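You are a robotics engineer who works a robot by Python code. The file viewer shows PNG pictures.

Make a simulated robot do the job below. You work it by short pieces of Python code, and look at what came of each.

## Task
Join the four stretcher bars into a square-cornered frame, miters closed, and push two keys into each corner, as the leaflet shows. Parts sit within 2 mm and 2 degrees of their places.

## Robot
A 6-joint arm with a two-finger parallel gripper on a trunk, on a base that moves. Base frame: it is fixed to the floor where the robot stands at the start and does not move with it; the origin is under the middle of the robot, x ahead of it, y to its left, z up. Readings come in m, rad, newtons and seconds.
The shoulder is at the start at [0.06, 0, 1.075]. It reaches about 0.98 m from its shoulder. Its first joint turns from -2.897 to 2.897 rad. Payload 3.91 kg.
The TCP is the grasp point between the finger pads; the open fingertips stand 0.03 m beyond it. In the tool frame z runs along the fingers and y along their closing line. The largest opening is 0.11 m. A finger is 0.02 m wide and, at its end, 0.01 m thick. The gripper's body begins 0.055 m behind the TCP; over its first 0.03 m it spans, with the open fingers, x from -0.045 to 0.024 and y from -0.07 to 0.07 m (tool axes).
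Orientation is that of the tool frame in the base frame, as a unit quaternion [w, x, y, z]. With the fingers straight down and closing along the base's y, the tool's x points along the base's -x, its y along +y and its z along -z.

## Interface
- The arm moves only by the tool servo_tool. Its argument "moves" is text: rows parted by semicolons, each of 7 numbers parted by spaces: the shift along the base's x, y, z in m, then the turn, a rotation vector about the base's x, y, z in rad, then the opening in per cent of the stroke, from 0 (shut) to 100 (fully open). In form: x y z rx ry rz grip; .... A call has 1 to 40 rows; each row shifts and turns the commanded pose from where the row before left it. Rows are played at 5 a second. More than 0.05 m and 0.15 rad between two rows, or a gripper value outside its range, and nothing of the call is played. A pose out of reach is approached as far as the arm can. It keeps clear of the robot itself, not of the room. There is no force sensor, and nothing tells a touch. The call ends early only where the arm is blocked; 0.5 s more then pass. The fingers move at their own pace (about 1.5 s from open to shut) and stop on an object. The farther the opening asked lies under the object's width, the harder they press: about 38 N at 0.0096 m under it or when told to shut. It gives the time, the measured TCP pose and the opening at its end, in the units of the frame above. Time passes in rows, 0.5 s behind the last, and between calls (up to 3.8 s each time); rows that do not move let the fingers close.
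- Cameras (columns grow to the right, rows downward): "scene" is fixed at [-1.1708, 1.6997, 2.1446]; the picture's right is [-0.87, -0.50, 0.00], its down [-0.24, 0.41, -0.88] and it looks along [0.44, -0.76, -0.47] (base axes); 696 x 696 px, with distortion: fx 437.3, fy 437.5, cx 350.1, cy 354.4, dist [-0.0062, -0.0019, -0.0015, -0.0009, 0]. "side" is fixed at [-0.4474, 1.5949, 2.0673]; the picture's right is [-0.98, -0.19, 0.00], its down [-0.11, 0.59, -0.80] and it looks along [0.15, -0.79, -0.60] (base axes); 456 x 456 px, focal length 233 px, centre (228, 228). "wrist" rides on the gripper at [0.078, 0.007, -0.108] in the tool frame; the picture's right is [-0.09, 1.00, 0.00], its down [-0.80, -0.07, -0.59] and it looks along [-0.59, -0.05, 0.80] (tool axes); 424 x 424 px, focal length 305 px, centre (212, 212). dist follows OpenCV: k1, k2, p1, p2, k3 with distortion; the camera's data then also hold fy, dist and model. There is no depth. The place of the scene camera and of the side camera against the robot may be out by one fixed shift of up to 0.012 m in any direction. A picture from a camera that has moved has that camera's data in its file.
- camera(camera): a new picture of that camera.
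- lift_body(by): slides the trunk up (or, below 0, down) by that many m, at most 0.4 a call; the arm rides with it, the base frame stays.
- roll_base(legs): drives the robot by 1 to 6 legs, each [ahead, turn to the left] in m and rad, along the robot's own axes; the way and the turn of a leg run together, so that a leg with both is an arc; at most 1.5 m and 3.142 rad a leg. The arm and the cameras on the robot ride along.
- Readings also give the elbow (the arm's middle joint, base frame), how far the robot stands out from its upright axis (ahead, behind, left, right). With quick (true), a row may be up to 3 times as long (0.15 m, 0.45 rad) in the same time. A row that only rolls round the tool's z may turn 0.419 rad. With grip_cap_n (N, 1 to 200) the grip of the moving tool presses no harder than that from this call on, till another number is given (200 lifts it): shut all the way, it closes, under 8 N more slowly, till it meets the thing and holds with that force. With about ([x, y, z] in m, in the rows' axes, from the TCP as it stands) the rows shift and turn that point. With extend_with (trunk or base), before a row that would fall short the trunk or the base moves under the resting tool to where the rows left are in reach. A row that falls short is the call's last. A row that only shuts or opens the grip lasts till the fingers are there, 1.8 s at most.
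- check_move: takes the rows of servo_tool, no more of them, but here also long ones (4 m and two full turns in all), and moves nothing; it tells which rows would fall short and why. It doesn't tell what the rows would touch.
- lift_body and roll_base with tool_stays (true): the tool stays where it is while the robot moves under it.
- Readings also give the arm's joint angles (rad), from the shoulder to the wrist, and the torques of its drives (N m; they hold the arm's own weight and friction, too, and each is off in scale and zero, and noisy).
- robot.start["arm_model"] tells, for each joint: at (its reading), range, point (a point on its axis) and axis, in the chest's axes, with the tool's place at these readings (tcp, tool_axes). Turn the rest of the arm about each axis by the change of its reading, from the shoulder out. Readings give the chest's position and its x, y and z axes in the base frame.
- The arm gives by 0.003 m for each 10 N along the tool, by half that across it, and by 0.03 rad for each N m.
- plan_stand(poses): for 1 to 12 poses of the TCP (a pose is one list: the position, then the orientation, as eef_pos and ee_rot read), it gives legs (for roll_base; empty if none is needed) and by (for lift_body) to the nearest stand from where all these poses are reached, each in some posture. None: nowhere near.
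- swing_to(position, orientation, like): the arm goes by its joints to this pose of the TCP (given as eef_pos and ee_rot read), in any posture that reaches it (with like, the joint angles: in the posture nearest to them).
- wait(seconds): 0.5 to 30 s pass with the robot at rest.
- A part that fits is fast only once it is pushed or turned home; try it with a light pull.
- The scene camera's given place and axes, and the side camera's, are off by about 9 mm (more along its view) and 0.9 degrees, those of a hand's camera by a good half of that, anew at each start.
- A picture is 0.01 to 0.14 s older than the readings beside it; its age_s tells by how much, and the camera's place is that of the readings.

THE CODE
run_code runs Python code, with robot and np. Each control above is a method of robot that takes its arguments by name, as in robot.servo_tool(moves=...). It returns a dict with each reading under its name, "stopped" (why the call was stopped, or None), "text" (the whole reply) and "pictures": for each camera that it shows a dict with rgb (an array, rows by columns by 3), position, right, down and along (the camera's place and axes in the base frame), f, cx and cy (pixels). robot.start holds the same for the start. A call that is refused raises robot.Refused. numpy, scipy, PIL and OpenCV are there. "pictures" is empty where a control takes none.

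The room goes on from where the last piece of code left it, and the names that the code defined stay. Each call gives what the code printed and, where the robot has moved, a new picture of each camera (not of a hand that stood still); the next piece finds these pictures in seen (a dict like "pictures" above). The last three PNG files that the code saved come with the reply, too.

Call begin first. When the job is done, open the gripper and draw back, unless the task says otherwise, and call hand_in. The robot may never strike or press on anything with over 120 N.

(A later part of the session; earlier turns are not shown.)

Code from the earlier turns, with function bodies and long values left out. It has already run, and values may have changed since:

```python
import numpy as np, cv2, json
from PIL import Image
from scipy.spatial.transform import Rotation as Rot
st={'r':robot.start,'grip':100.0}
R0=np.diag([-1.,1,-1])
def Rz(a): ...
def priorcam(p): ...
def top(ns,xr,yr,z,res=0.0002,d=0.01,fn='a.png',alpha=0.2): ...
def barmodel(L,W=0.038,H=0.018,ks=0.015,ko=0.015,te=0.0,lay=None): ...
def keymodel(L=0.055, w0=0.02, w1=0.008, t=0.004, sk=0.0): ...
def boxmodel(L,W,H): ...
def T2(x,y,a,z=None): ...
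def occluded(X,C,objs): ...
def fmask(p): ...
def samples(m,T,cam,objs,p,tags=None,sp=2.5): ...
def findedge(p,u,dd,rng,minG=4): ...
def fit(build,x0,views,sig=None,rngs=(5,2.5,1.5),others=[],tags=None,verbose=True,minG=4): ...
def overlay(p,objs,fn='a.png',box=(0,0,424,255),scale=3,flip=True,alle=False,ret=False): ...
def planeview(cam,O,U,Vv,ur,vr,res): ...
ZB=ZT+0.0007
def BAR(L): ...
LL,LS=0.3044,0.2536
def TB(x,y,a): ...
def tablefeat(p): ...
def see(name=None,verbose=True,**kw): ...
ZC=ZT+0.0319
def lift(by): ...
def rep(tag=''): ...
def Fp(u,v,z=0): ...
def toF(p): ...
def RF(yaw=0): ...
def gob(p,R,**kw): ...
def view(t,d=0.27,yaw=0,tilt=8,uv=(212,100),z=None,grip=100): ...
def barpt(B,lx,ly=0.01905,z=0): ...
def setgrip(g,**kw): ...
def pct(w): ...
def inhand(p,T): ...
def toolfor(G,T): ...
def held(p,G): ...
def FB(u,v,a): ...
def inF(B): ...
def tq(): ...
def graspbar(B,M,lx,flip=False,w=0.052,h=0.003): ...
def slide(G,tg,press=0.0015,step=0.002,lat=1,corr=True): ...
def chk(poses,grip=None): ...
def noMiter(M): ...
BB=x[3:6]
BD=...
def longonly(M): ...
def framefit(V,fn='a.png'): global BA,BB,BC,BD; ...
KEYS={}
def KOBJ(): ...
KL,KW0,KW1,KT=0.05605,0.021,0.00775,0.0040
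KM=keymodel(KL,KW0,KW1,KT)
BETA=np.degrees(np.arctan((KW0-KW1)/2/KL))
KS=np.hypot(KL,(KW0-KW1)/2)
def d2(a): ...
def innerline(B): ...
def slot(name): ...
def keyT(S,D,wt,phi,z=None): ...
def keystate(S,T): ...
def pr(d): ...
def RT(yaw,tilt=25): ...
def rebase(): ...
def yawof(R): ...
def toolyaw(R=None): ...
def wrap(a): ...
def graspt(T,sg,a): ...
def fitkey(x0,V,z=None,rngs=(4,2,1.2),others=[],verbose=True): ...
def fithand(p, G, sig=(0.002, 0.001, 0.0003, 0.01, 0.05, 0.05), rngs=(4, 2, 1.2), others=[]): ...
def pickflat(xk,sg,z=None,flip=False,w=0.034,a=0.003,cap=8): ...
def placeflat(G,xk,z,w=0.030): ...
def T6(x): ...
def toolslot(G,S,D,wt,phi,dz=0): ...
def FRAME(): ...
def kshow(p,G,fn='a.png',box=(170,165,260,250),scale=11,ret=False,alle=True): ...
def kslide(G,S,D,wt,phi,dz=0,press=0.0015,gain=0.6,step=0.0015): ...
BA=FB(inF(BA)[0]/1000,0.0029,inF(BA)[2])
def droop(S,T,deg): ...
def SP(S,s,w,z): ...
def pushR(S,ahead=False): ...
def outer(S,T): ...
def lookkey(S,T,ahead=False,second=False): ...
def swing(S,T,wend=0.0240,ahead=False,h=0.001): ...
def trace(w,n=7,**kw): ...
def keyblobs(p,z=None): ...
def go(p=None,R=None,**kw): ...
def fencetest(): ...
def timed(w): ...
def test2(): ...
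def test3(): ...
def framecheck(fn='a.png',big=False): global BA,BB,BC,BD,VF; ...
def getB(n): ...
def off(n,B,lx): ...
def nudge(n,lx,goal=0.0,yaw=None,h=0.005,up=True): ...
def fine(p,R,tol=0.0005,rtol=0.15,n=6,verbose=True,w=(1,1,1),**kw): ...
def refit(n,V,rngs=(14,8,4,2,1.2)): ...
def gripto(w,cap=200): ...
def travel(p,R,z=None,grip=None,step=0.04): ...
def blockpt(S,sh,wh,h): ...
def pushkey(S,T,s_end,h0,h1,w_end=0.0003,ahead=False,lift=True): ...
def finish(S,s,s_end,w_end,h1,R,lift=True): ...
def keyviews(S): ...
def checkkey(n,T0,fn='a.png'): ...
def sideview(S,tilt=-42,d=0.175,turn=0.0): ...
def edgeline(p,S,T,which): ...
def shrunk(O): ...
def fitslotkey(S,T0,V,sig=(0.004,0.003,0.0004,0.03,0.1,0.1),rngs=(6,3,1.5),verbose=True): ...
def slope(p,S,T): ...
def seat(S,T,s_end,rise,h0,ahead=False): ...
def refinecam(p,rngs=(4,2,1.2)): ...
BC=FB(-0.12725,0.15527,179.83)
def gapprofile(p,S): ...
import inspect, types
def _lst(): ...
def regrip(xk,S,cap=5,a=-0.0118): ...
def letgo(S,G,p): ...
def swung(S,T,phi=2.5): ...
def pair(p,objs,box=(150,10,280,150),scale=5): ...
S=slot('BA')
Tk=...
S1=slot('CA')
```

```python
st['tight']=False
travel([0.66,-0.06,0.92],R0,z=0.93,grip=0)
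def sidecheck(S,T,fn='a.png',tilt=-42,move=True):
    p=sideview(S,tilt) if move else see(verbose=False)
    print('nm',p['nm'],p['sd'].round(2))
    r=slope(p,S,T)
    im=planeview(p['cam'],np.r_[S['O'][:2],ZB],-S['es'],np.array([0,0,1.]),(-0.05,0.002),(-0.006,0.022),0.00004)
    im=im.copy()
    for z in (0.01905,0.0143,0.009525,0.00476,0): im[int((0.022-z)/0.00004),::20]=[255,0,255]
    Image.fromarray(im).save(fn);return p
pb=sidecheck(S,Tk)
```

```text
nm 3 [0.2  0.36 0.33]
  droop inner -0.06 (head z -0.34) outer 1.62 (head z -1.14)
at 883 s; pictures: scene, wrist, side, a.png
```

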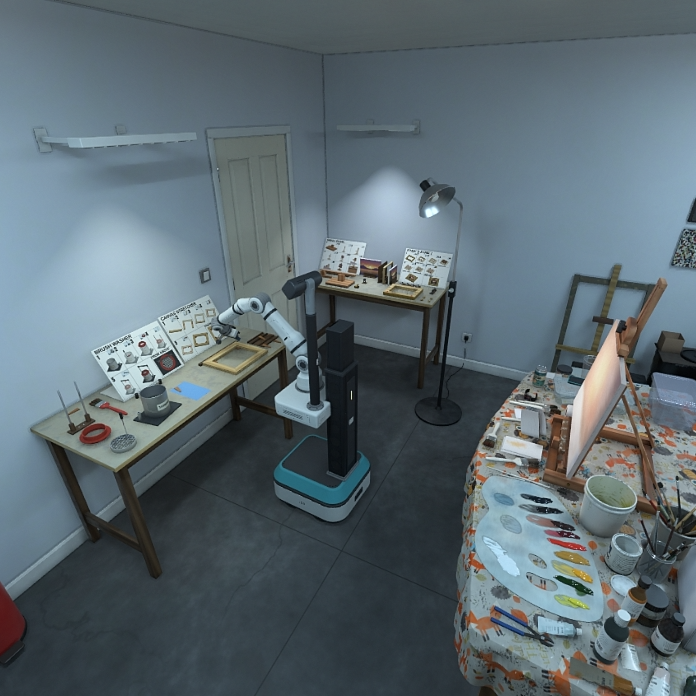

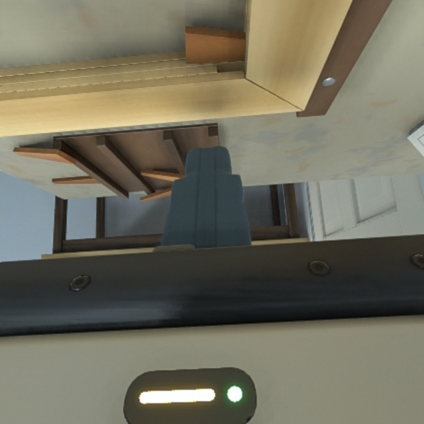

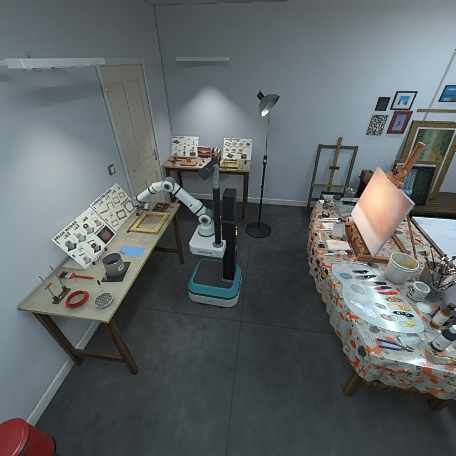

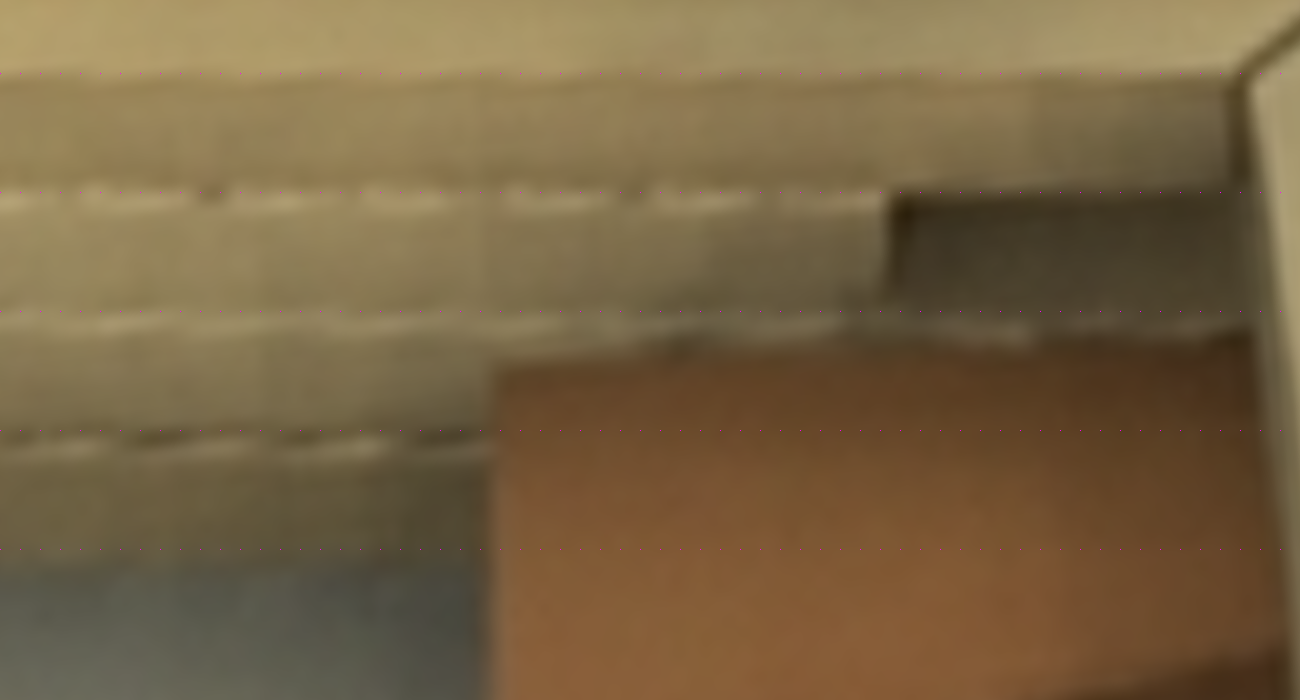

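```python
def upstroke(S,s0,adv,h0,rise,gap=0.0012,ahead=False,n=5):
    R=pushR(S,ahead);a=blockpt(S,s0+0.004,0.0005,h0)
    travel(a+[0,0,0.03],R,z=ZC+0.03,grip=0,step=0.025)
    fine(a+[0,0,0.024-h0],R,tol=0.001,rtol=0.4,n=2,verbose=False)
    fine(a,R,tol=0.0006,rtol=0.4,n=3,step=0.006,verbose=False)
    b=blockpt(S,s0+gap+0.0006,0.0005,h0);p=fine(b,R,tol=0.0005,rtol=0.4,n=3,verbose=False)
    act=(p['t']-S['O'])@S['es']-0.0084;hz=p['t'][2]-ZC;print('start: head %.2f h %.2f'%(act*1000,hz*1000))
    d=-(act-s0+adv)*S['es']+[0,0,rise]
    go(st['cp']+d,step=np.linalg.norm(d)/n*1.01,quiet=True)
    p=see(verbose=False);act=(p['t']-S['O'])@S['es']-0.0084;hz=p['t'][2]-ZC;print('end: head %.2f h %.2f'%(act*1000,hz*1000),tq()[[0,2,4]])
    go(st['cp']+0.005*S['es']+0.001*S['ew'],step=0.003,quiet=True);go(st['cp']+[0,0,0.03],step=0.012,quiet=True)
    return p
travel([0.66,-0.08,0.92],pushR(S),z=0.92)
p=upstroke(S,0.0299,0.0010,0.001,0.0045)
t0=st['r']['clock']
pb2=sidecheck(S,Tk);print(st['r']['clock']-t0)
```

```text
start: head 31.59 h 0.49
end: head 29.09 h 4.49 [-0.28 -7.74  0.06]
nm 4 [0.18 0.34 0.32]
  droop inner -0.18 (head z -0.21) outer 1.59 (head z -1.21)
3.3999999999999773
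at 899 s; pictures: scene, wrist, side, a.png
```

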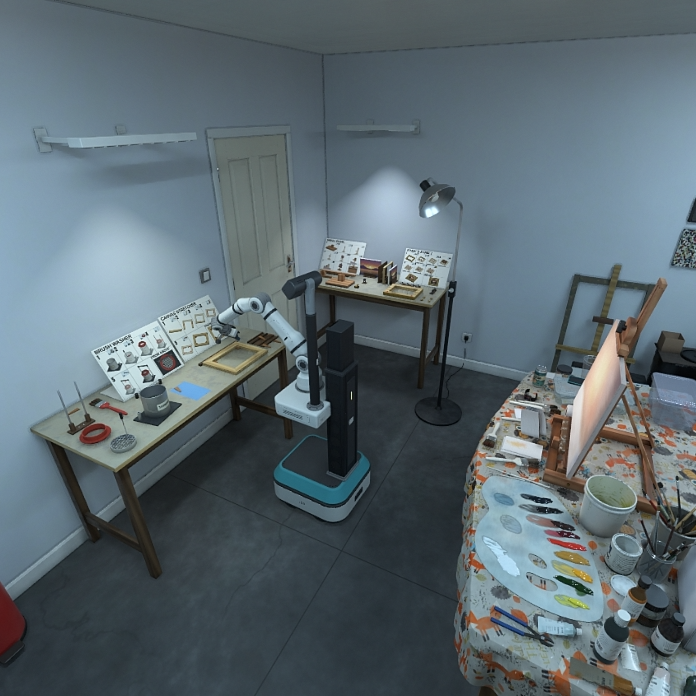

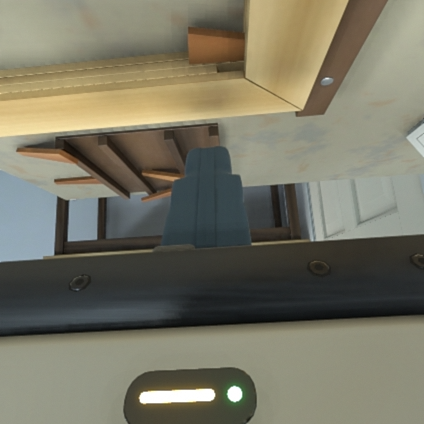

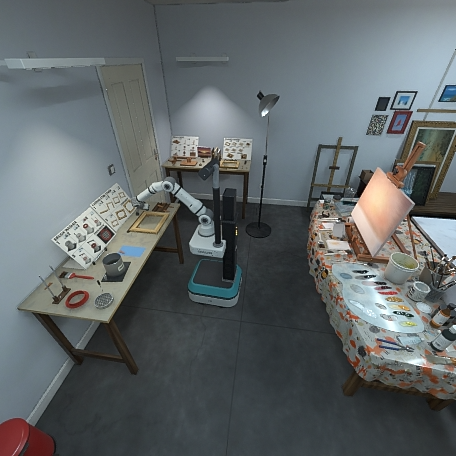

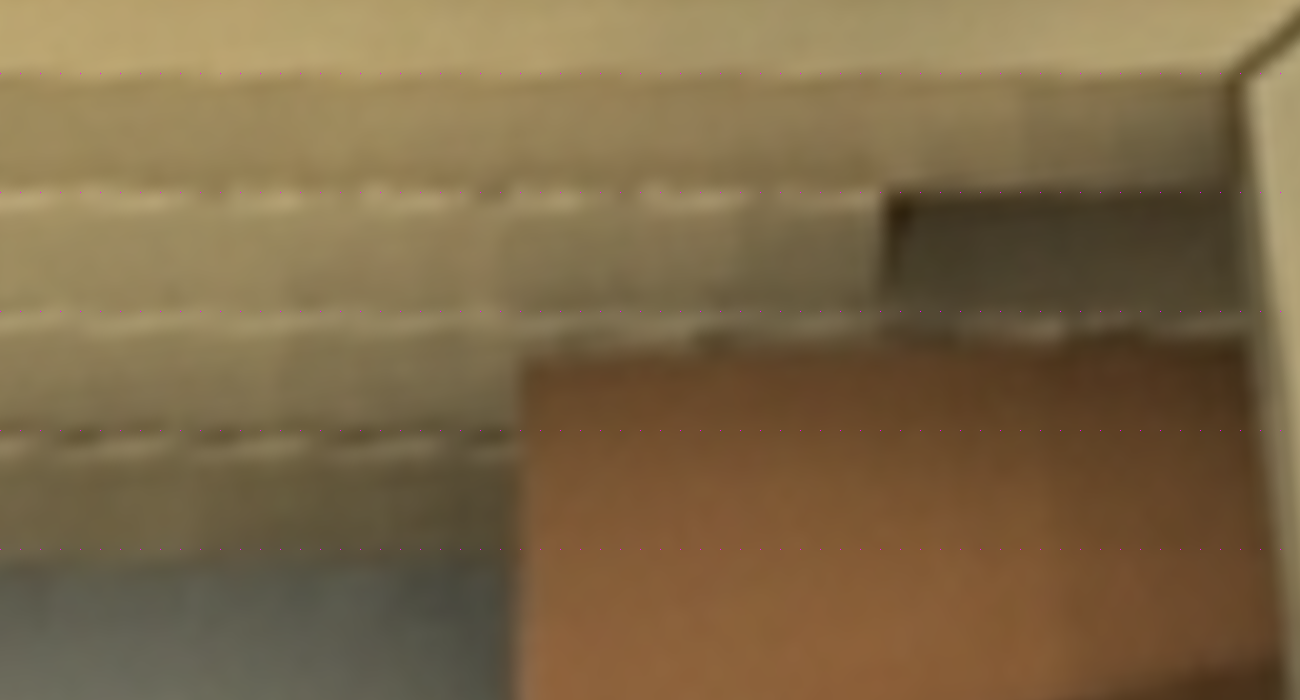

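```python
def keynow(S,T,V,rngs=(4,2,1.2),pitch=1.9,verbose=True):
    ks=keystate(S,T);T0=droop(S,keyT(S,KS-ks['sh']/1000,0.0,0.0),pitch)
    return fitslotkey(S,T0,V,sig=(0.004,0.001,0.0002,0.005,0.005,0.012),rngs=rngs,verbose=verbose)
def hook(S,T,goal,h,ahead=False):
    b=np.radians(2*BETA);e1=np.cos(b)*S['es']+np.sin(b)*S['ew'];n1=-np.sin(b)*S['es']+np.cos(b)*S['ew']
    so,wo=outer(S,T);R=Rz(S['ang']+180+S['sg']*2*BETA+(180 if ahead else 0))@R0
    P=lambda gap,z:SP(S,so,wo,ZC+z)-0.0085*e1+(0.00895+gap)*n1
    travel(P(0.003,0.035),R,z=ZC+0.035,grip=0,step=0.025)
    fine(P(0.003,0.026),R,tol=0.001,rtol=0.4,n=3,verbose=False)
    p=fine(P(0.0025,h),R,tol=0.0006,rtol=0.4,n=3,step=0.006)
    c=P(0.0006,h);gob(c,R,step=0.001,hold=1);p=see(verbose=False);T=keynow(S,T,[p])
    for i in range(7):
        so,wo=outer(S,T);gap=(p['t']-SP(S,so,wo,0))@n1-0.00895;sh=keystate(S,T)['sh']
        print('   gap %.2f h %.2f finger s %.1f'%(gap*1000,(p['t'][2]-ZC)*1000,(p['t']-S['O'])@S['es']*1000),tq()[[0,2,4]])
        if sh>goal*1000: break
        go(st['cp']+0.0018*S['es']-(0.0002+0.6*max(gap,0))*S['ew'],step=0.001,quiet=True);p=see(verbose=False);T=keynow(S,T,[p],rngs=(6,3,1.5))
    st['ph']=p
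    go(st['cp']+0.004*n1,step=0.002,quiet=True);go(st['cp']+[0,0,0.03],step=0.012,quiet=True)
    return T
travel([0.66,-0.08,0.92],pushR(S),z=0.92)
p=lookkey(S,Tk);refit('B',[p],rngs=(3,1.5));S=slot('BA');Tk=keynow(S,keyT(S,KS-0.029,0,0),[p])
Tk=hook(S,Tk,0.033,0.0015)
pair(st['ph'],[(KM,Tk)],box=(120,100,280,250),scale=4)
```

```text
B [-127.48 -149.7    -0.04] med 0.09 103
BA D 27.66 wt -0.23 sh 28.74 wh -0.40 phi -0.17 ztip 0.45 zhead -1.43 pitch 1.92 roll -0.00 | n 52 med 0.18 sd [0.06 0.15 0.2 ] [0.29 0.28 0.3 ]
fine 3 err mm [0.25 0.09 0.78] deg [-0.23 -0.14 -0.17] n 17 open 0.0
BA D 27.47 wt -0.06 sh 28.93 wh -0.70 phi -0.65 ztip 0.44 zhead -1.37 pitch 1.85 roll -0.02 | n 33 med 0.12 sd [0.15 0.24 0.2 ] [0.29 0.28 0.43]
   gap 1.22 h 1.07 finger s 15.9 [ 0.02 -8.56 -0.02]
BA D 27.44 wt -0.03 sh 28.97 wh -0.69 phi -0.68 ztip 0.44 zhead -1.38 pitch 1.86 roll -0.03 | n 32 med 0.11 sd [0.16 0.23 0.2 ] [0.29 0.28 0.42]
   gap 1.19 h 1.30 finger s 17.4 [-0.2  -8.25  0.02]
BA D 26.65 wt 0.06 sh 29.76 wh -0.13 phi -0.20 ztip 0.43 zhead -1.43 pitch 1.90 roll -0.02 | n 15 med 0.13 sd [0.17 0.58 0.2 ] [0.29 0.29 0.59]
   gap -0.65 h 1.59 finger s 19.1 [ 0.12 -8.1   0.08]
BA D 25.80 wt -0.03 sh 30.61 wh -0.02 phi 0.02 ztip 0.41 zhead -1.44 pitch 1.90 roll 0.00 | n 12 med 0.08 sd [0.17 0.79 0.2 ] [0.29 0.29 0.64]
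   gap -1.08 h 2.24 finger s 22.0 [ 0.16 -8.25  0.01]
BA D 25.13 wt 0.09 sh 31.28 wh 0.05 phi -0.04 ztip 0.40 zhead -1.46 pitch 1.90 roll -0.00 | n 11 med 0.08 sd [0.17 1.   0.2 ] [0.29 0.29 0.63]
   gap -1.31 h 1.42 finger s 23.0 [ 0.27 -8.4   0.11]
BA D 25.03 wt 0.56 sh 31.38 wh 0.72 phi 0.16 ztip 0.41 zhead -1.46 pitch 1.91 roll 0.01 | n 15 med 0.14 sd [0.23 0.45 0.2 ] [0.29 0.29 0.64]
   gap -2.66 h 1.17 finger s 25.1 [ 0.07 -8.5   0.09]
BA D 23.68 wt 0.36 sh 32.73 wh 0.44 phi 0.08 ztip 0.37 zhead -1.50 pitch 1.91 roll 0.01 | n 11 med 0.09 sd [0.21 0.43 0.2 ] [0.29 0.29 0.64]
   gap -2.68 h 0.76 finger s 27.3 [-0.07 -8.09 -0.01]
BA D 22.72 wt 0.05 sh 33.69 wh 0.06 phi 0.01 ztip 0.36 zhead -1.50 pitch 1.90 roll 0.00 | n 13 med 0.15 sd [0.23 0.55 0.2 ] [0.29 0.29 0.64]
at 920 s; pictures: scene, wrist, side, a.png
```

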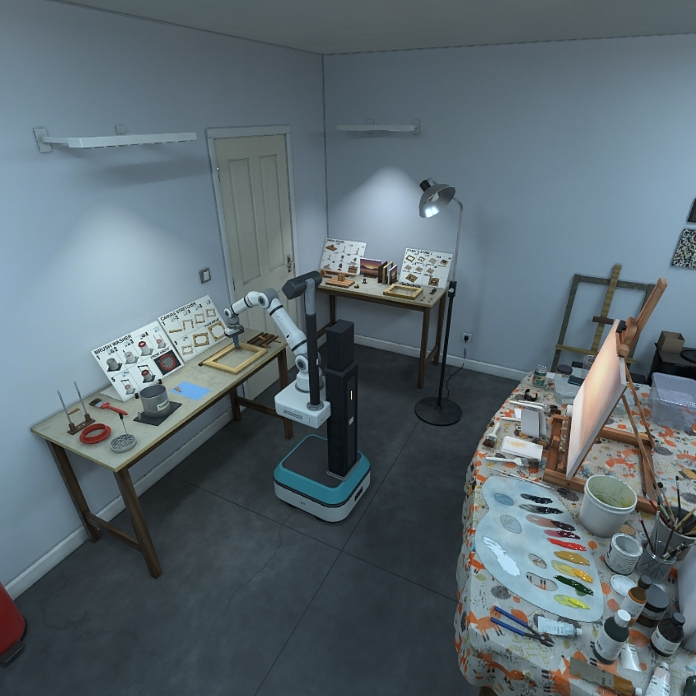

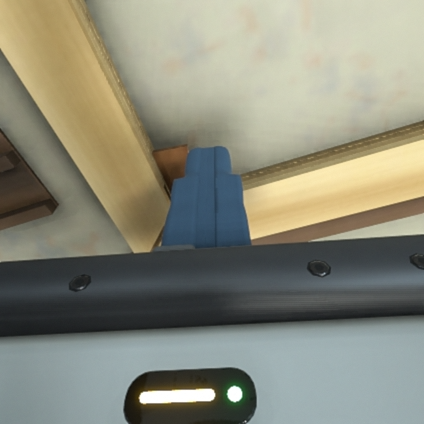

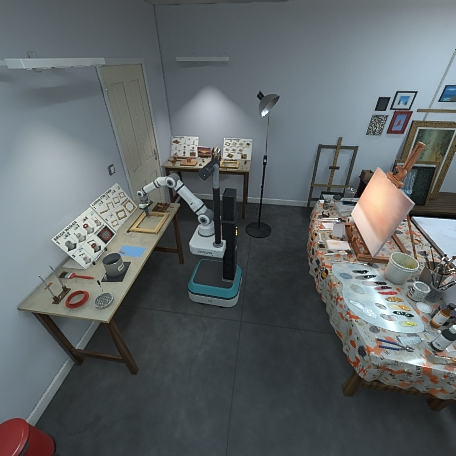

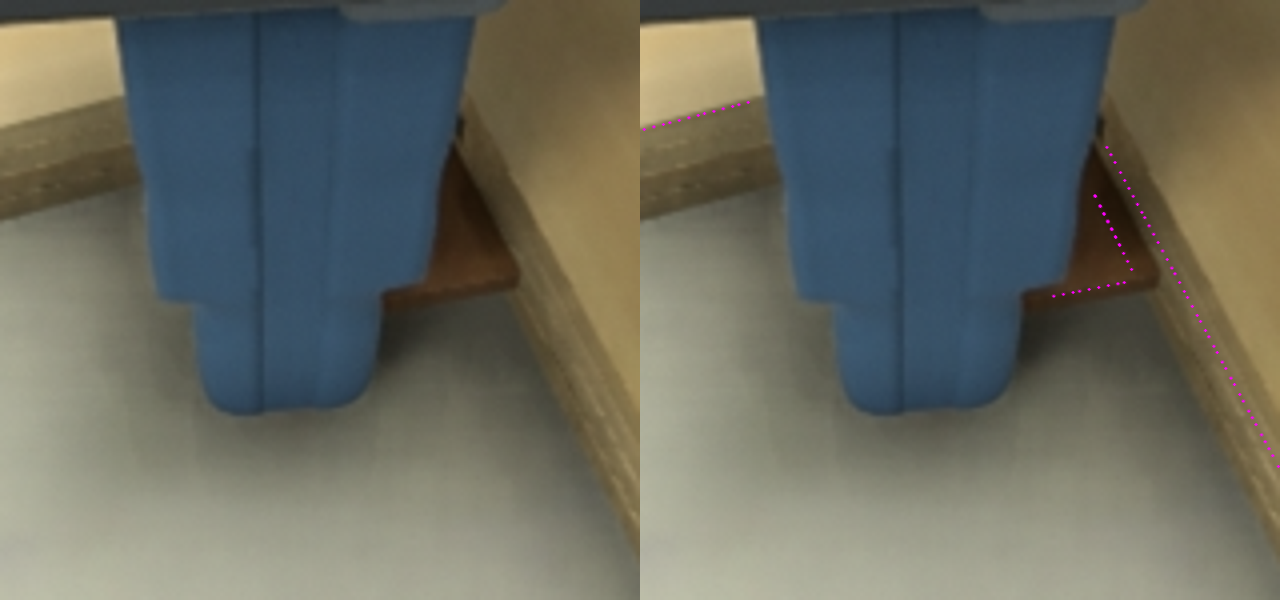

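```python
KEYS['BA']=Tk
framecheck(big=True);print([round(off('B',BB,lx),2) for lx in (-LS/2,0,0.089,LS/2)])
st['tight']=False
nudge('B',0.03,goal=-0.2)
framecheck(big=True);print([round(off('B',BB,lx),2) for lx in (-LS/2,0,0.089,LS/2)])
S=slot('BA');Tk=keynow(S,Tk,[VF[3]],rngs=(6,3,1.5));KEYS['BA']=Tk
```

```text
A [-0.46  2.91 89.93] B [-127.59 -151.92   -0.68] C [-127.25  155.32  179.86] D [-254.      2.94  -90.16] size 253.54 307.24
[0.72, 2.22, 3.27, 3.72]
nudge B steps 6 finger 0.06 out at lx -0.29, ends 0.11 -0.53
A [-0.35  2.9  89.95] B [-127.6  -149.56    0.19] C [-127.25  155.36  179.88] D [-254.29    2.95  -90.29] size 253.94 304.92
[0.28, -0.14, -0.43, -0.55]
BA D 21.96 wt -0.18 sh 34.45 wh 0.00 phi 0.19 ztip 0.33 zhead -1.55 pitch 1.92 roll 0.00 | n 53 med 0.18 sd [0.14 0.19 0.2 ] [0.29 0.29 0.37]
at 946 s; pictures: scene, wrist, side, a.png
```

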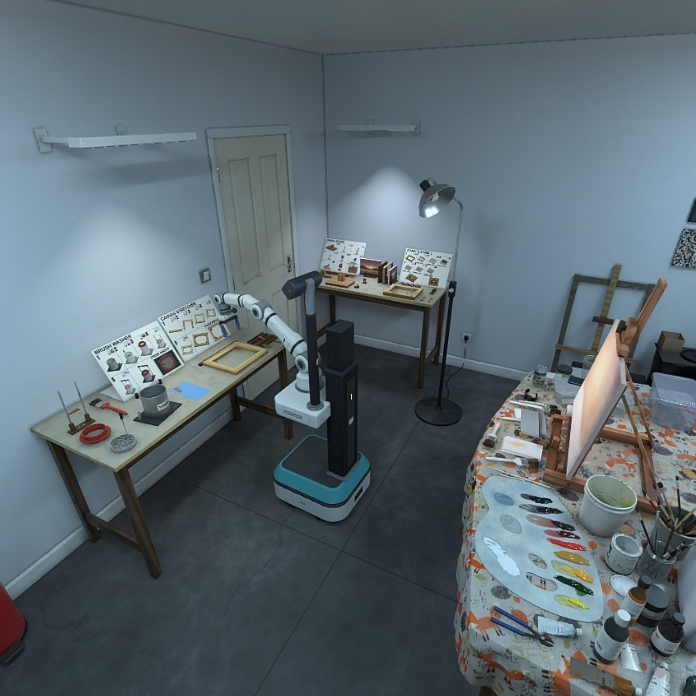

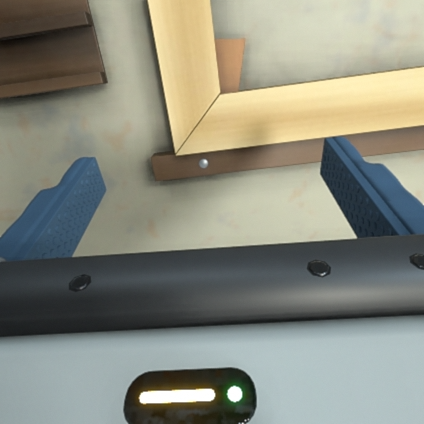

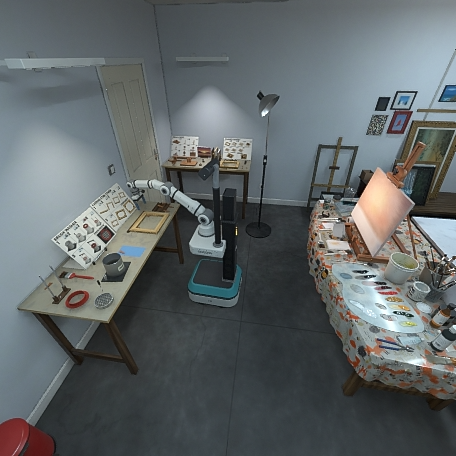

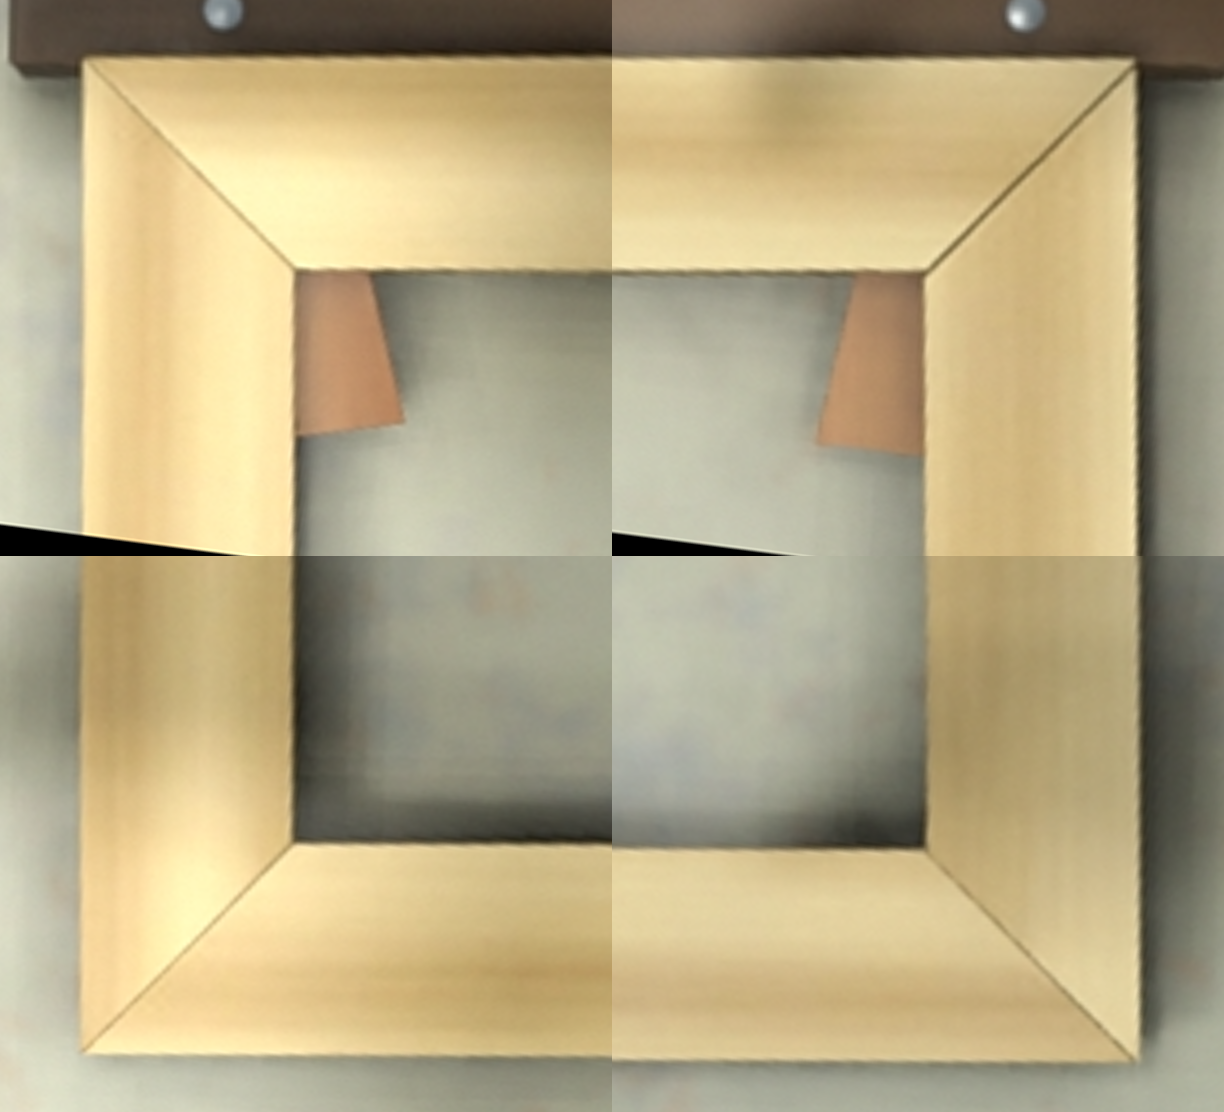

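```python
print([round(off('D',BD,lx),2) for lx in (-LL/2,0,LL/2)],barpt(BD,0.11,0).round(3))
st['tight']=False
nudge('D',0.115,goal=-0.3)
framecheck(big=False)
for n,Lh in (('B',LS/2),('C',LS/2),('D',LL/2)): print(n,[round(off(n,getB(n),lx),2) for lx in (-Lh,0,Lh)])
```

```text
[-0.58, 0.19, 0.97] [ 0.474 -0.111  0.   ]
nudge D steps 5 finger -0.23 out at lx -0.66, ends -0.01 -0.75
A [-0.44  2.9  89.94] B [-127.61 -149.81    0.04] C [-127.25  155.34  179.89] D [-253.49    2.96  -89.97] size 253.05 305.15
B [0.21, 0.11, 0.01]
C [-0.21, 0.04, 0.29]
D [-0.53, -0.61, -0.69]
at 966 s; pictures: scene, wrist, side, a.png
```

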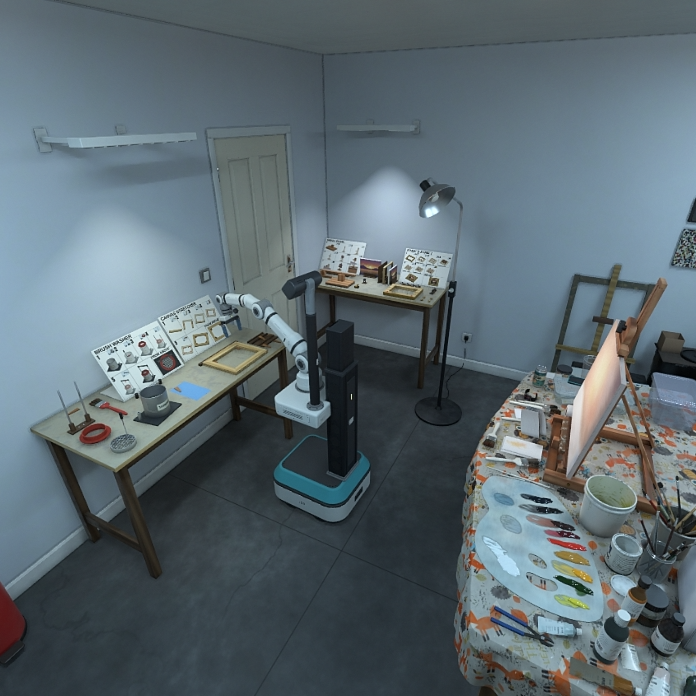

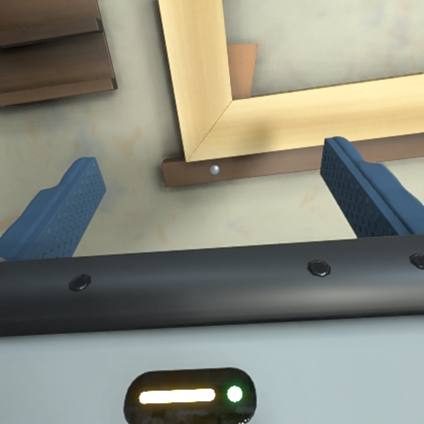

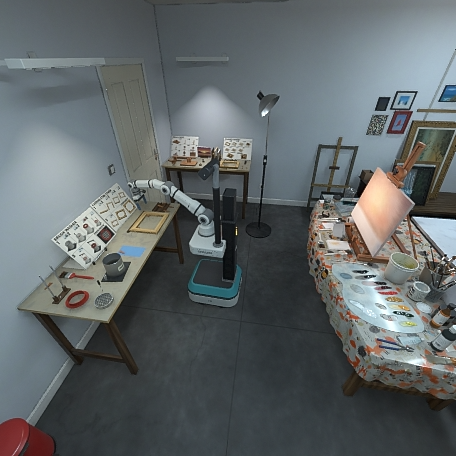

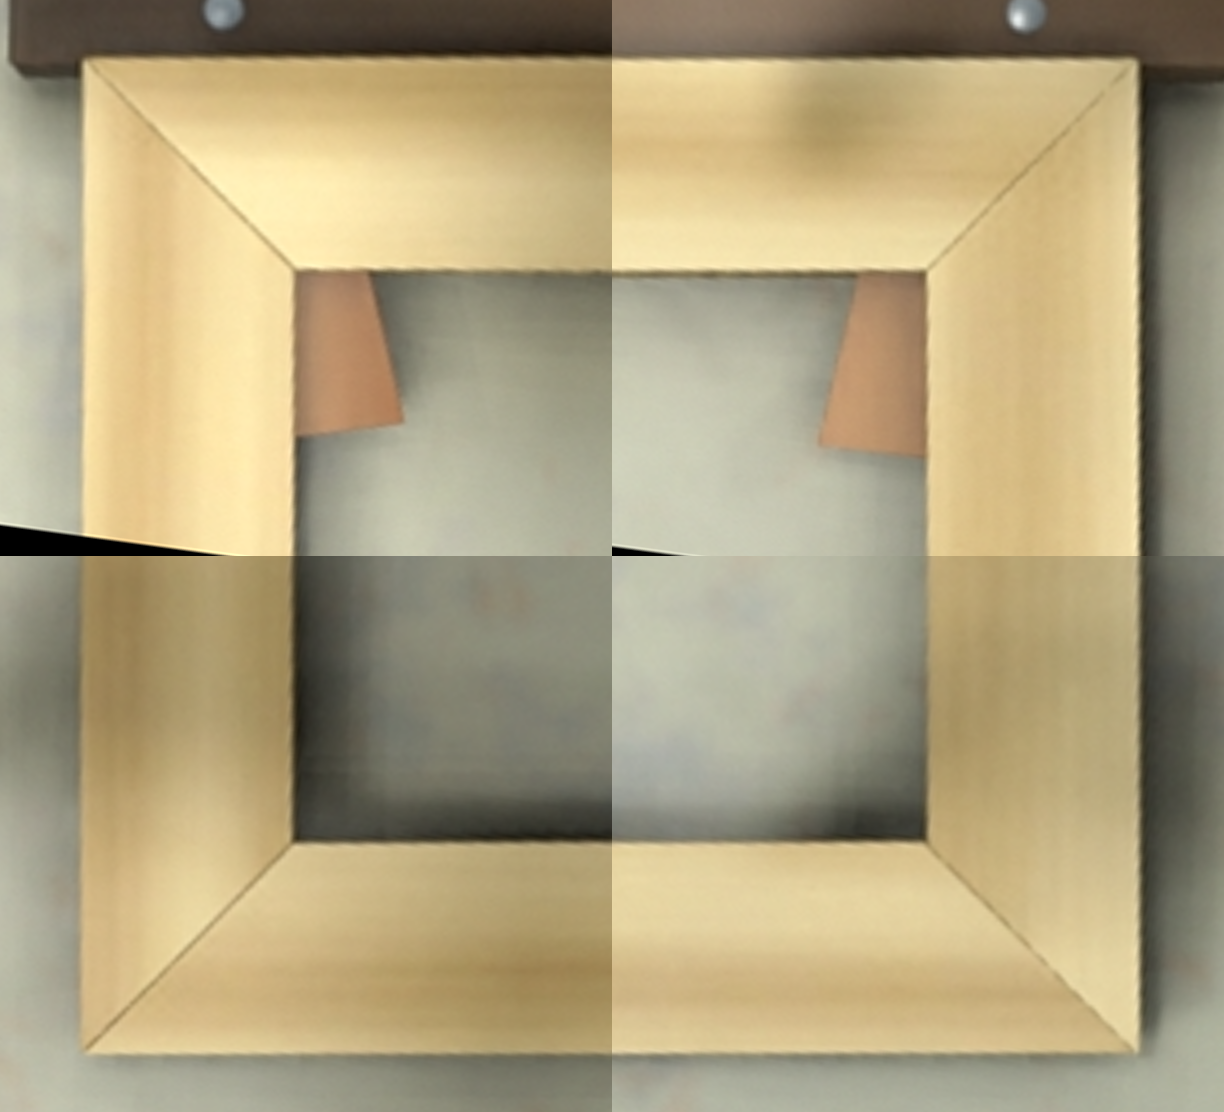

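```python
def centre():
    global BB,BC
    uc=(inF(BA)[0]+inF(BD)[0])/2000
    BB=FB(uc,inF(BB)[1]/1000,inF(BB)[2]);BC=FB(uc,inF(BC)[1]/1000,inF(BC)[2])
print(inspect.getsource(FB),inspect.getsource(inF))
def squeeze(S,T,target,wn=0.096,out=False,tilt=4,cap=5,lift=True):
    sh=keystate(S,T)['sh']/1000;b=np.radians(BETA)
    ax=np.cos(b)*S['es']+np.sin(b)*S['ew'];n1=-np.sin(b)*S['es']+np.cos(b)*S['ew']
    fw=n1 if out else -n1;R=Rz(np.degrees(np.arctan2(fw[1],fw[0])))@R0;sig=np.sign(R[:,1]@ax)
    R=Rot.from_rotvec(np.cross([0,0,1],ax)*np.radians(tilt)).as_matrix()@R
    zk=S['h']-0.0016;h=0.002 if S['sg']<0 else 0.0055;zt=0.0312-(zk-h)
    K=SP(S,target,0.0,ZB+zk)+(KW0/2+0.0026)*n1
    t=K-R@[0,sig*wn/2,zt];w0=min(0.11,wn+2*(sh-target+0.0035));assert w0-wn>2*(sh-target+0.002),w0
    pad=lambda p,o:(p['t']+p['Rt']@[0,sig*o/2,zt]-K)
    travel(t+[0,0,0.04],R,z=ZC+0.04,grip=pct(w0),step=0.03)
    fine(t+[0,0,0.024],R,tol=0.001,rtol=0.4,n=3,verbose=False)
    p=fine(t,R,tol=0.0008,rtol=0.4,n=3,step=0.006);st['ps']=p
    for i in range(3):
        e=pad(p,wn)@ax;o=wn-2*e/np.cos(np.radians(tilt))+(0.0 if i==0 else -(r-o))
        setgrip(pct(o),grip_cap_n=cap);setgrip(pct(o));r=st['r']['opening'];p=see(verbose=False);d=pad(p,r)
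        print('  asked %.2f got %.2f pad: along %.2f side %.2f z %.2f'%(o*1000,r*1000,d@ax*1000,d@n1*1000,d[2]*1000),'n',p['nm'])
        if d@ax<0.0003: break
    st['pq']=p
    setgrip(pct(min(0.11,r+0.009)),grip_cap_n=200);st['tight']=False
    go(st['cp']+[0,0,0.035],step=0.012,quiet=True,hold=1)
    return see(verbose=False)
S=slot('BA');Tk=keynow(S,Tk,[VF[3]]);del KEYS['BA']
p=squeeze(S,Tk,0.0322)
Tk=keynow(S,keyT(S,KS-0.0322,0,0),[p]);KEYS['BA']=Tk
Image.fromarray(np.hstack([np.array(overlay(q,[(KM,Tk)]+FRAME(),box=(40,60,390,255),scale=2,ret=True)) for q in (st['pq'],p)])).save('a.png')
```

```text
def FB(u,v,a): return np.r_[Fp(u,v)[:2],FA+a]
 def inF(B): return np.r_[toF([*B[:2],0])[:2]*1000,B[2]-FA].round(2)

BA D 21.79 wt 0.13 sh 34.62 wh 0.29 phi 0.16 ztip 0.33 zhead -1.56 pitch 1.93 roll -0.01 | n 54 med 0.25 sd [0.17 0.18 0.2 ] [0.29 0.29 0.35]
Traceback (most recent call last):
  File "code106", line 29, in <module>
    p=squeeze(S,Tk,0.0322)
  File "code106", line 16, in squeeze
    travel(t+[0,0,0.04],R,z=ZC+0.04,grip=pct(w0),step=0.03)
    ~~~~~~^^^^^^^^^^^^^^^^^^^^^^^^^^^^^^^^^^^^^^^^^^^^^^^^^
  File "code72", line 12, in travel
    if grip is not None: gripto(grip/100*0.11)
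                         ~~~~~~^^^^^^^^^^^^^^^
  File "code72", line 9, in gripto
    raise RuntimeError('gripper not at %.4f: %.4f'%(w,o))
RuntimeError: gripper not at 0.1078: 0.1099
at 971 s; pictures: scene, wrist, side
```

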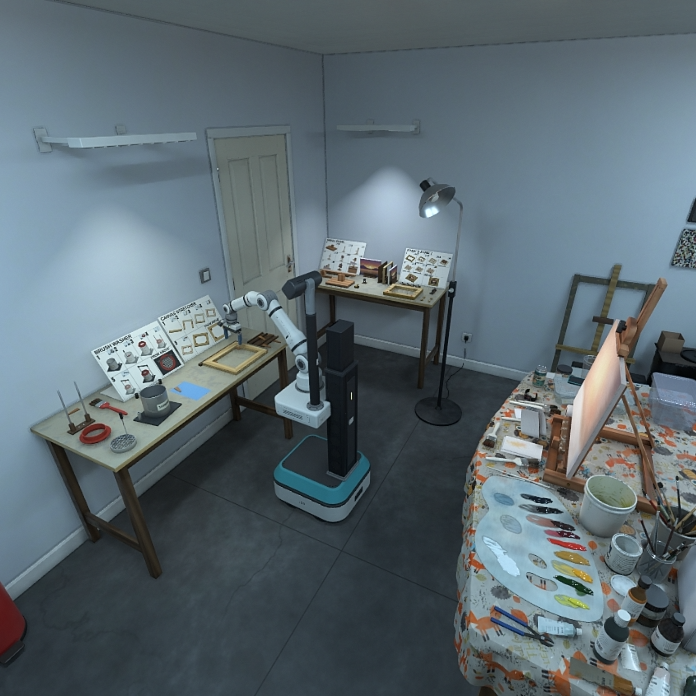

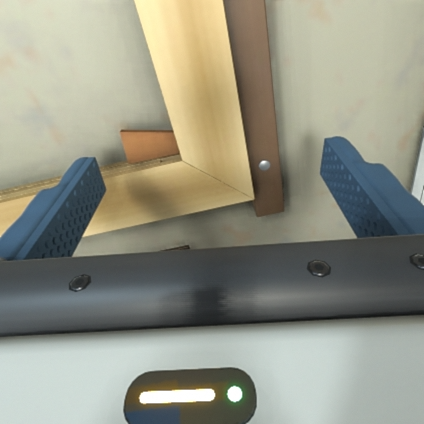

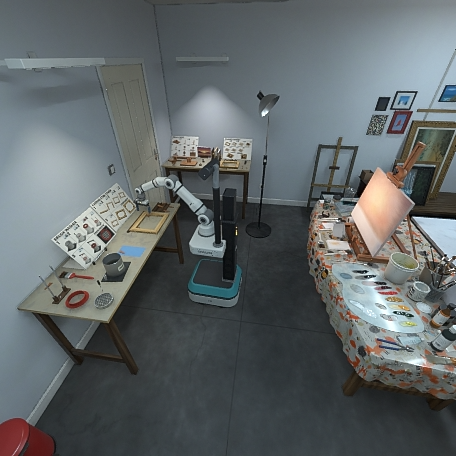

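```python
def gtest():
    p0=see(verbose=False)
    for cap in (5,200):
        for w in (0.096,0.0953,0.0968):
            setgrip(100,grip_cap_n=200);t0=st['r']['clock'];a=setgrip(pct(w),grip_cap_n=cap);t1=st['r']['clock'];b=setgrip(pct(w));c=setgrip(pct(w));p=see(verbose=False)
            print(cap,w*1000,'%.1fs'%(t1-t0),a,b,c,((p['t']-p0['t'])*1000).round(2),p['nm'])
    setgrip(100,grip_cap_n=200)
gtest()
```

```text
5 96.0 1.5s 0.0948 0.0973 0.095 [ 0.12 -0.05  0.15] 14
5 95.3 1.4s 0.0949 0.0949 0.0949 [ 0.09  0.41 -0.07] 13
5 96.8 1.5s 0.0973 0.0973 0.0973 [ 0.32 -0.1  -0.64] 12
200 96.0 0.8s 0.0956 0.0956 0.0956 [ 0.63  0.31 -0.13] 13
200 95.3 0.9s 0.0951 0.0951 0.0951 [-0.02  0.61 -0.12] 13
200 96.8 0.8s 0.0969 0.0969 0.0969 [ 0.34  0.72 -1.04] 12
at 988 s; pictures: scene, wrist, side
```

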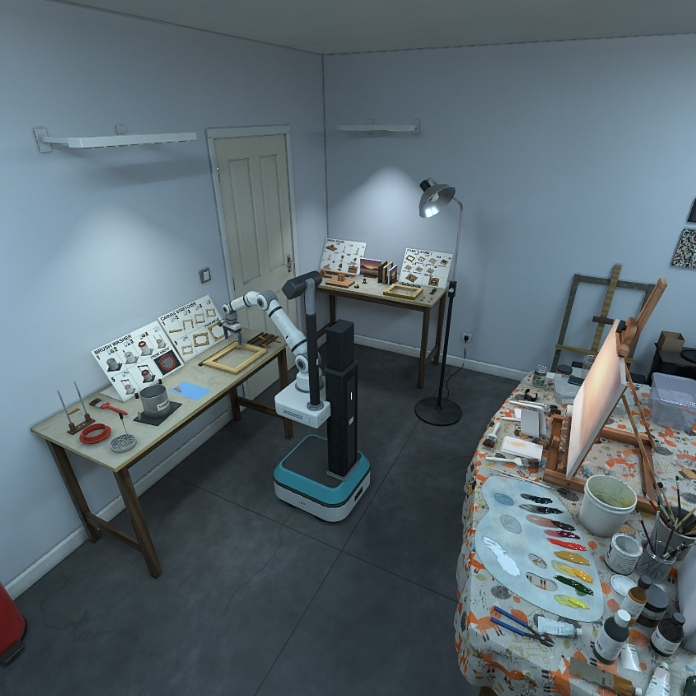

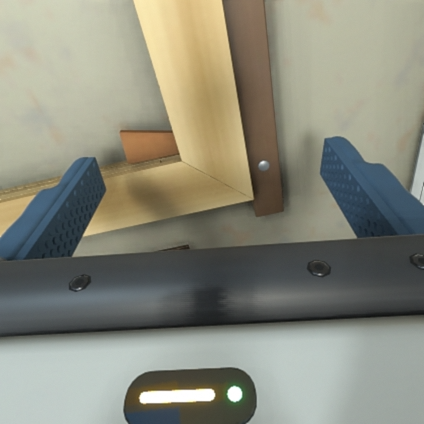

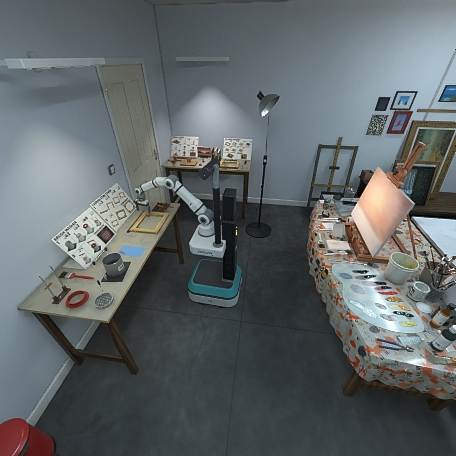

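```python
def squeeze(S,T,target,wn=0.096,out=False,tilt=4):
    sh=keystate(S,T)['sh']/1000;b=np.radians(BETA)
    ax=np.cos(b)*S['es']+np.sin(b)*S['ew'];n1=-np.sin(b)*S['es']+np.cos(b)*S['ew']
    fw=n1 if out else -n1;R=Rz(np.degrees(np.arctan2(fw[1],fw[0])))@R0;sig=np.sign(R[:,1]@ax)
    R=Rot.from_rotvec(np.cross([0,0,1],ax)*np.radians(tilt)).as_matrix()@R
    zk=S['h']-0.0016;h=0.002 if S['sg']<0 else 0.0055;zt=0.0312-(zk-h)
    K=SP(S,target,0.0,ZB+zk)+(KW0/2+0.0026)*n1
    t=K-R@[0,sig*wn/2,zt];w0=wn+2*(max(sh-target,0)+0.0035);w0=0.11 if w0>0.103 else w0;assert w0-wn>2*(sh-target+0.002),w0
    pad=lambda p,o:(p['t']+p['Rt']@[0,sig*o/2,zt]-K)
    travel(t+[0,0,0.04],R,z=ZC+0.04,grip=pct(w0),step=0.03)
    fine(t+[0,0,0.024],R,tol=0.001,rtol=0.4,n=3,verbose=False)
    p=fine(t,R,tol=0.0008,rtol=0.4,n=3,step=0.006);st['ps']=p
    for i in range(3):
        e=pad(p,wn)@ax;o=wn-2*e/np.cos(np.radians(tilt))
        r=setgrip(pct(o),grip_cap_n=200);p=see(verbose=False);d=pad(p,r)
        print('  asked %.2f got %.2f pad: along %.2f side %.2f z %.2f'%(o*1000,r*1000,d@ax*1000,d@n1*1000,d[2]*1000),'n',p['nm'])
        st['pq']=p;setgrip(pct(0.11 if r+0.009>0.103 else r+0.009));st['tight']=False
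        if d@ax<0.0005: break
        p=see(verbose=False)
    go(st['cp']+[0,0,0.035],step=0.012,quiet=True,hold=1)
    return see(verbose=False)
p=squeeze(S,Tk,0.0321)
Tk=keynow(S,keyT(S,KS-0.0321,0,0),[p]);KEYS['BA']=Tk
Image.fromarray(np.hstack([np.array(overlay(q,[(KM,Tk)]+FRAME(),box=(40,60,390,255),scale=2,ret=True)) for q in (st['pq'],p)])).save('a.png')
```

```text
fine 2 err mm [ 0.06 -0.53 -0.39] deg [-0.35 -0.01  0.13] n 0 open 0.11
  asked 96.23 got 95.90 pad: along -0.52 side -0.75 z -0.74 n 0
BA D 24.95 wt -0.37 sh 31.46 wh 0.01 phi 0.39 ztip 0.48 zhead -1.33 pitch 1.85 roll -0.13 | n 49 med 0.18 sd [0.13 0.21 0.2 ] [0.28 0.28 0.4 ]
at 995 s; pictures: scene, wrist, side, a.png
```

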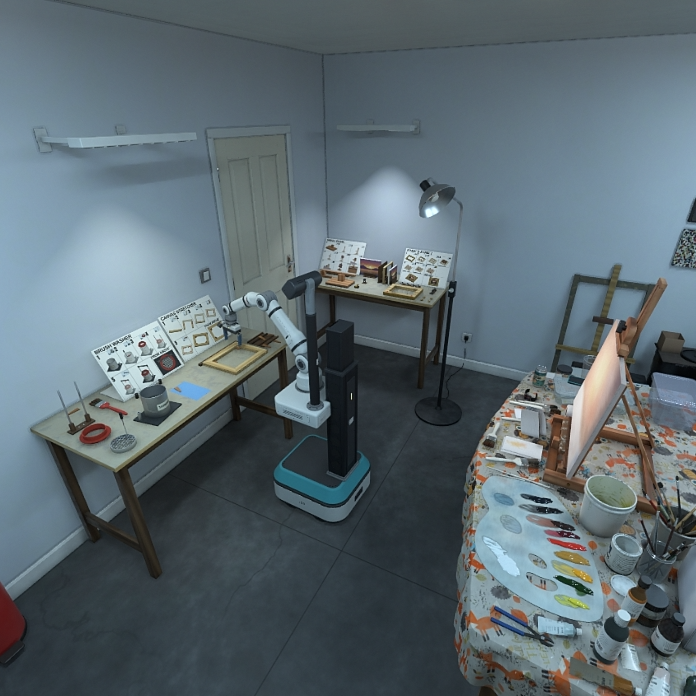

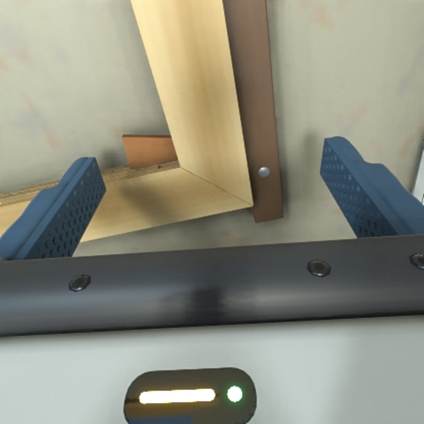

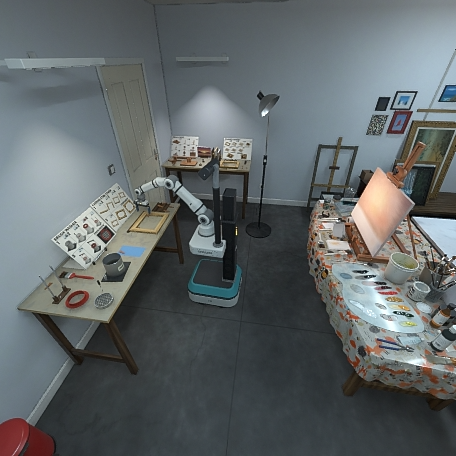

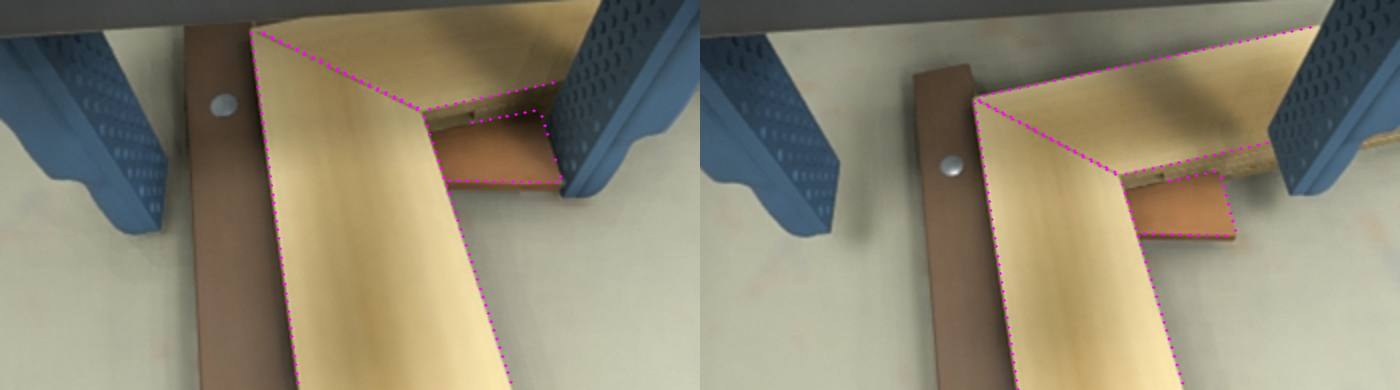

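```python
travel([0.6,-0.2,0.95],R0,z=0.95)
VR=[view((0.52,-0.24),0.22,tilt=14,yaw=0,z=ZB),view((0.61,-0.30),0.22,tilt=10,yaw=0,z=ZB),view((0.57,-0.28),0.24,tilt=-10,yaw=-70,z=ZB)]
for v in VR: print(v['nm'],[(b.round(3),int(n)) for b,n in keyblobs(v)])
top(VR[:2],(0.46,0.70),(-0.40,-0.15),ZB+0.004,res=0.00025) if False else None
Image.fromarray(np.vstack([np.array(overlay(v,[],scale=2.5 if False else 2,ret=True)) for v in VR])).save('a.png')
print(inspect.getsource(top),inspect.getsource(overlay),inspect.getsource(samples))
```

```text
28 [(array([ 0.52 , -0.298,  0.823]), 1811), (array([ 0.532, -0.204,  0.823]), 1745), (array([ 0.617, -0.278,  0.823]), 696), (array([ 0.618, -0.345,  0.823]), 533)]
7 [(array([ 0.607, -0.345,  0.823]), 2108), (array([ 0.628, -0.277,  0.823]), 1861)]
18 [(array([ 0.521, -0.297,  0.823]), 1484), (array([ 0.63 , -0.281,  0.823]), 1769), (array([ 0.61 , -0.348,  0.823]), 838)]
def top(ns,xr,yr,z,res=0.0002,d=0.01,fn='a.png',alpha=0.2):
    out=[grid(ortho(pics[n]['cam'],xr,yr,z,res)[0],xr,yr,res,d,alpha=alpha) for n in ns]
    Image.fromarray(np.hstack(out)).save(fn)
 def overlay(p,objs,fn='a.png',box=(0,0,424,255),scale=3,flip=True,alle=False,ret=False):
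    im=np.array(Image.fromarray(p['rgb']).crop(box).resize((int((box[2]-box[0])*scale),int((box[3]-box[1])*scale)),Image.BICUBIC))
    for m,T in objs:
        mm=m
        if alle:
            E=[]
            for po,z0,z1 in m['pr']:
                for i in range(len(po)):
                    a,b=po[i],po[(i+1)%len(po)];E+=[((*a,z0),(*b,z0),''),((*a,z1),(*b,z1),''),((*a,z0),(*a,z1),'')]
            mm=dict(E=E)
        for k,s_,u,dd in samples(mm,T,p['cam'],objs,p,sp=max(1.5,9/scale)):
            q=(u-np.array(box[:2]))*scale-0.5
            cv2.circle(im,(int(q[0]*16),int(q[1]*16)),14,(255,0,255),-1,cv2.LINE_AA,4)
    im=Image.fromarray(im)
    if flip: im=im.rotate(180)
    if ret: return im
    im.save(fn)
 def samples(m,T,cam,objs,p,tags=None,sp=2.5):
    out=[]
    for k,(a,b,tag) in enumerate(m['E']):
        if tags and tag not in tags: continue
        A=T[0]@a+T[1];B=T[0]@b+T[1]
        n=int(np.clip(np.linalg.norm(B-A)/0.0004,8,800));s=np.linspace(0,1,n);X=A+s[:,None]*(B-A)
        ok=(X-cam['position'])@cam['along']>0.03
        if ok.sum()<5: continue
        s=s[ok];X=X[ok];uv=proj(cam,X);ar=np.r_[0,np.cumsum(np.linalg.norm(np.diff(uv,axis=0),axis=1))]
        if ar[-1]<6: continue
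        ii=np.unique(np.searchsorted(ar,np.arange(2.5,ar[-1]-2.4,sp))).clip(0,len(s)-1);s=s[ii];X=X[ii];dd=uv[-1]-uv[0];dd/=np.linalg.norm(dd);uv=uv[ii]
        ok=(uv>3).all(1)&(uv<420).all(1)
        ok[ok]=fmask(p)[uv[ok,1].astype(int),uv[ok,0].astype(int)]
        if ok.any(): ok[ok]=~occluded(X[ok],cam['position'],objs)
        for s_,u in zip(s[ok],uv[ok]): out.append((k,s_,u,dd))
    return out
at 1004 s; pictures: scene, wrist, side, a.png
```

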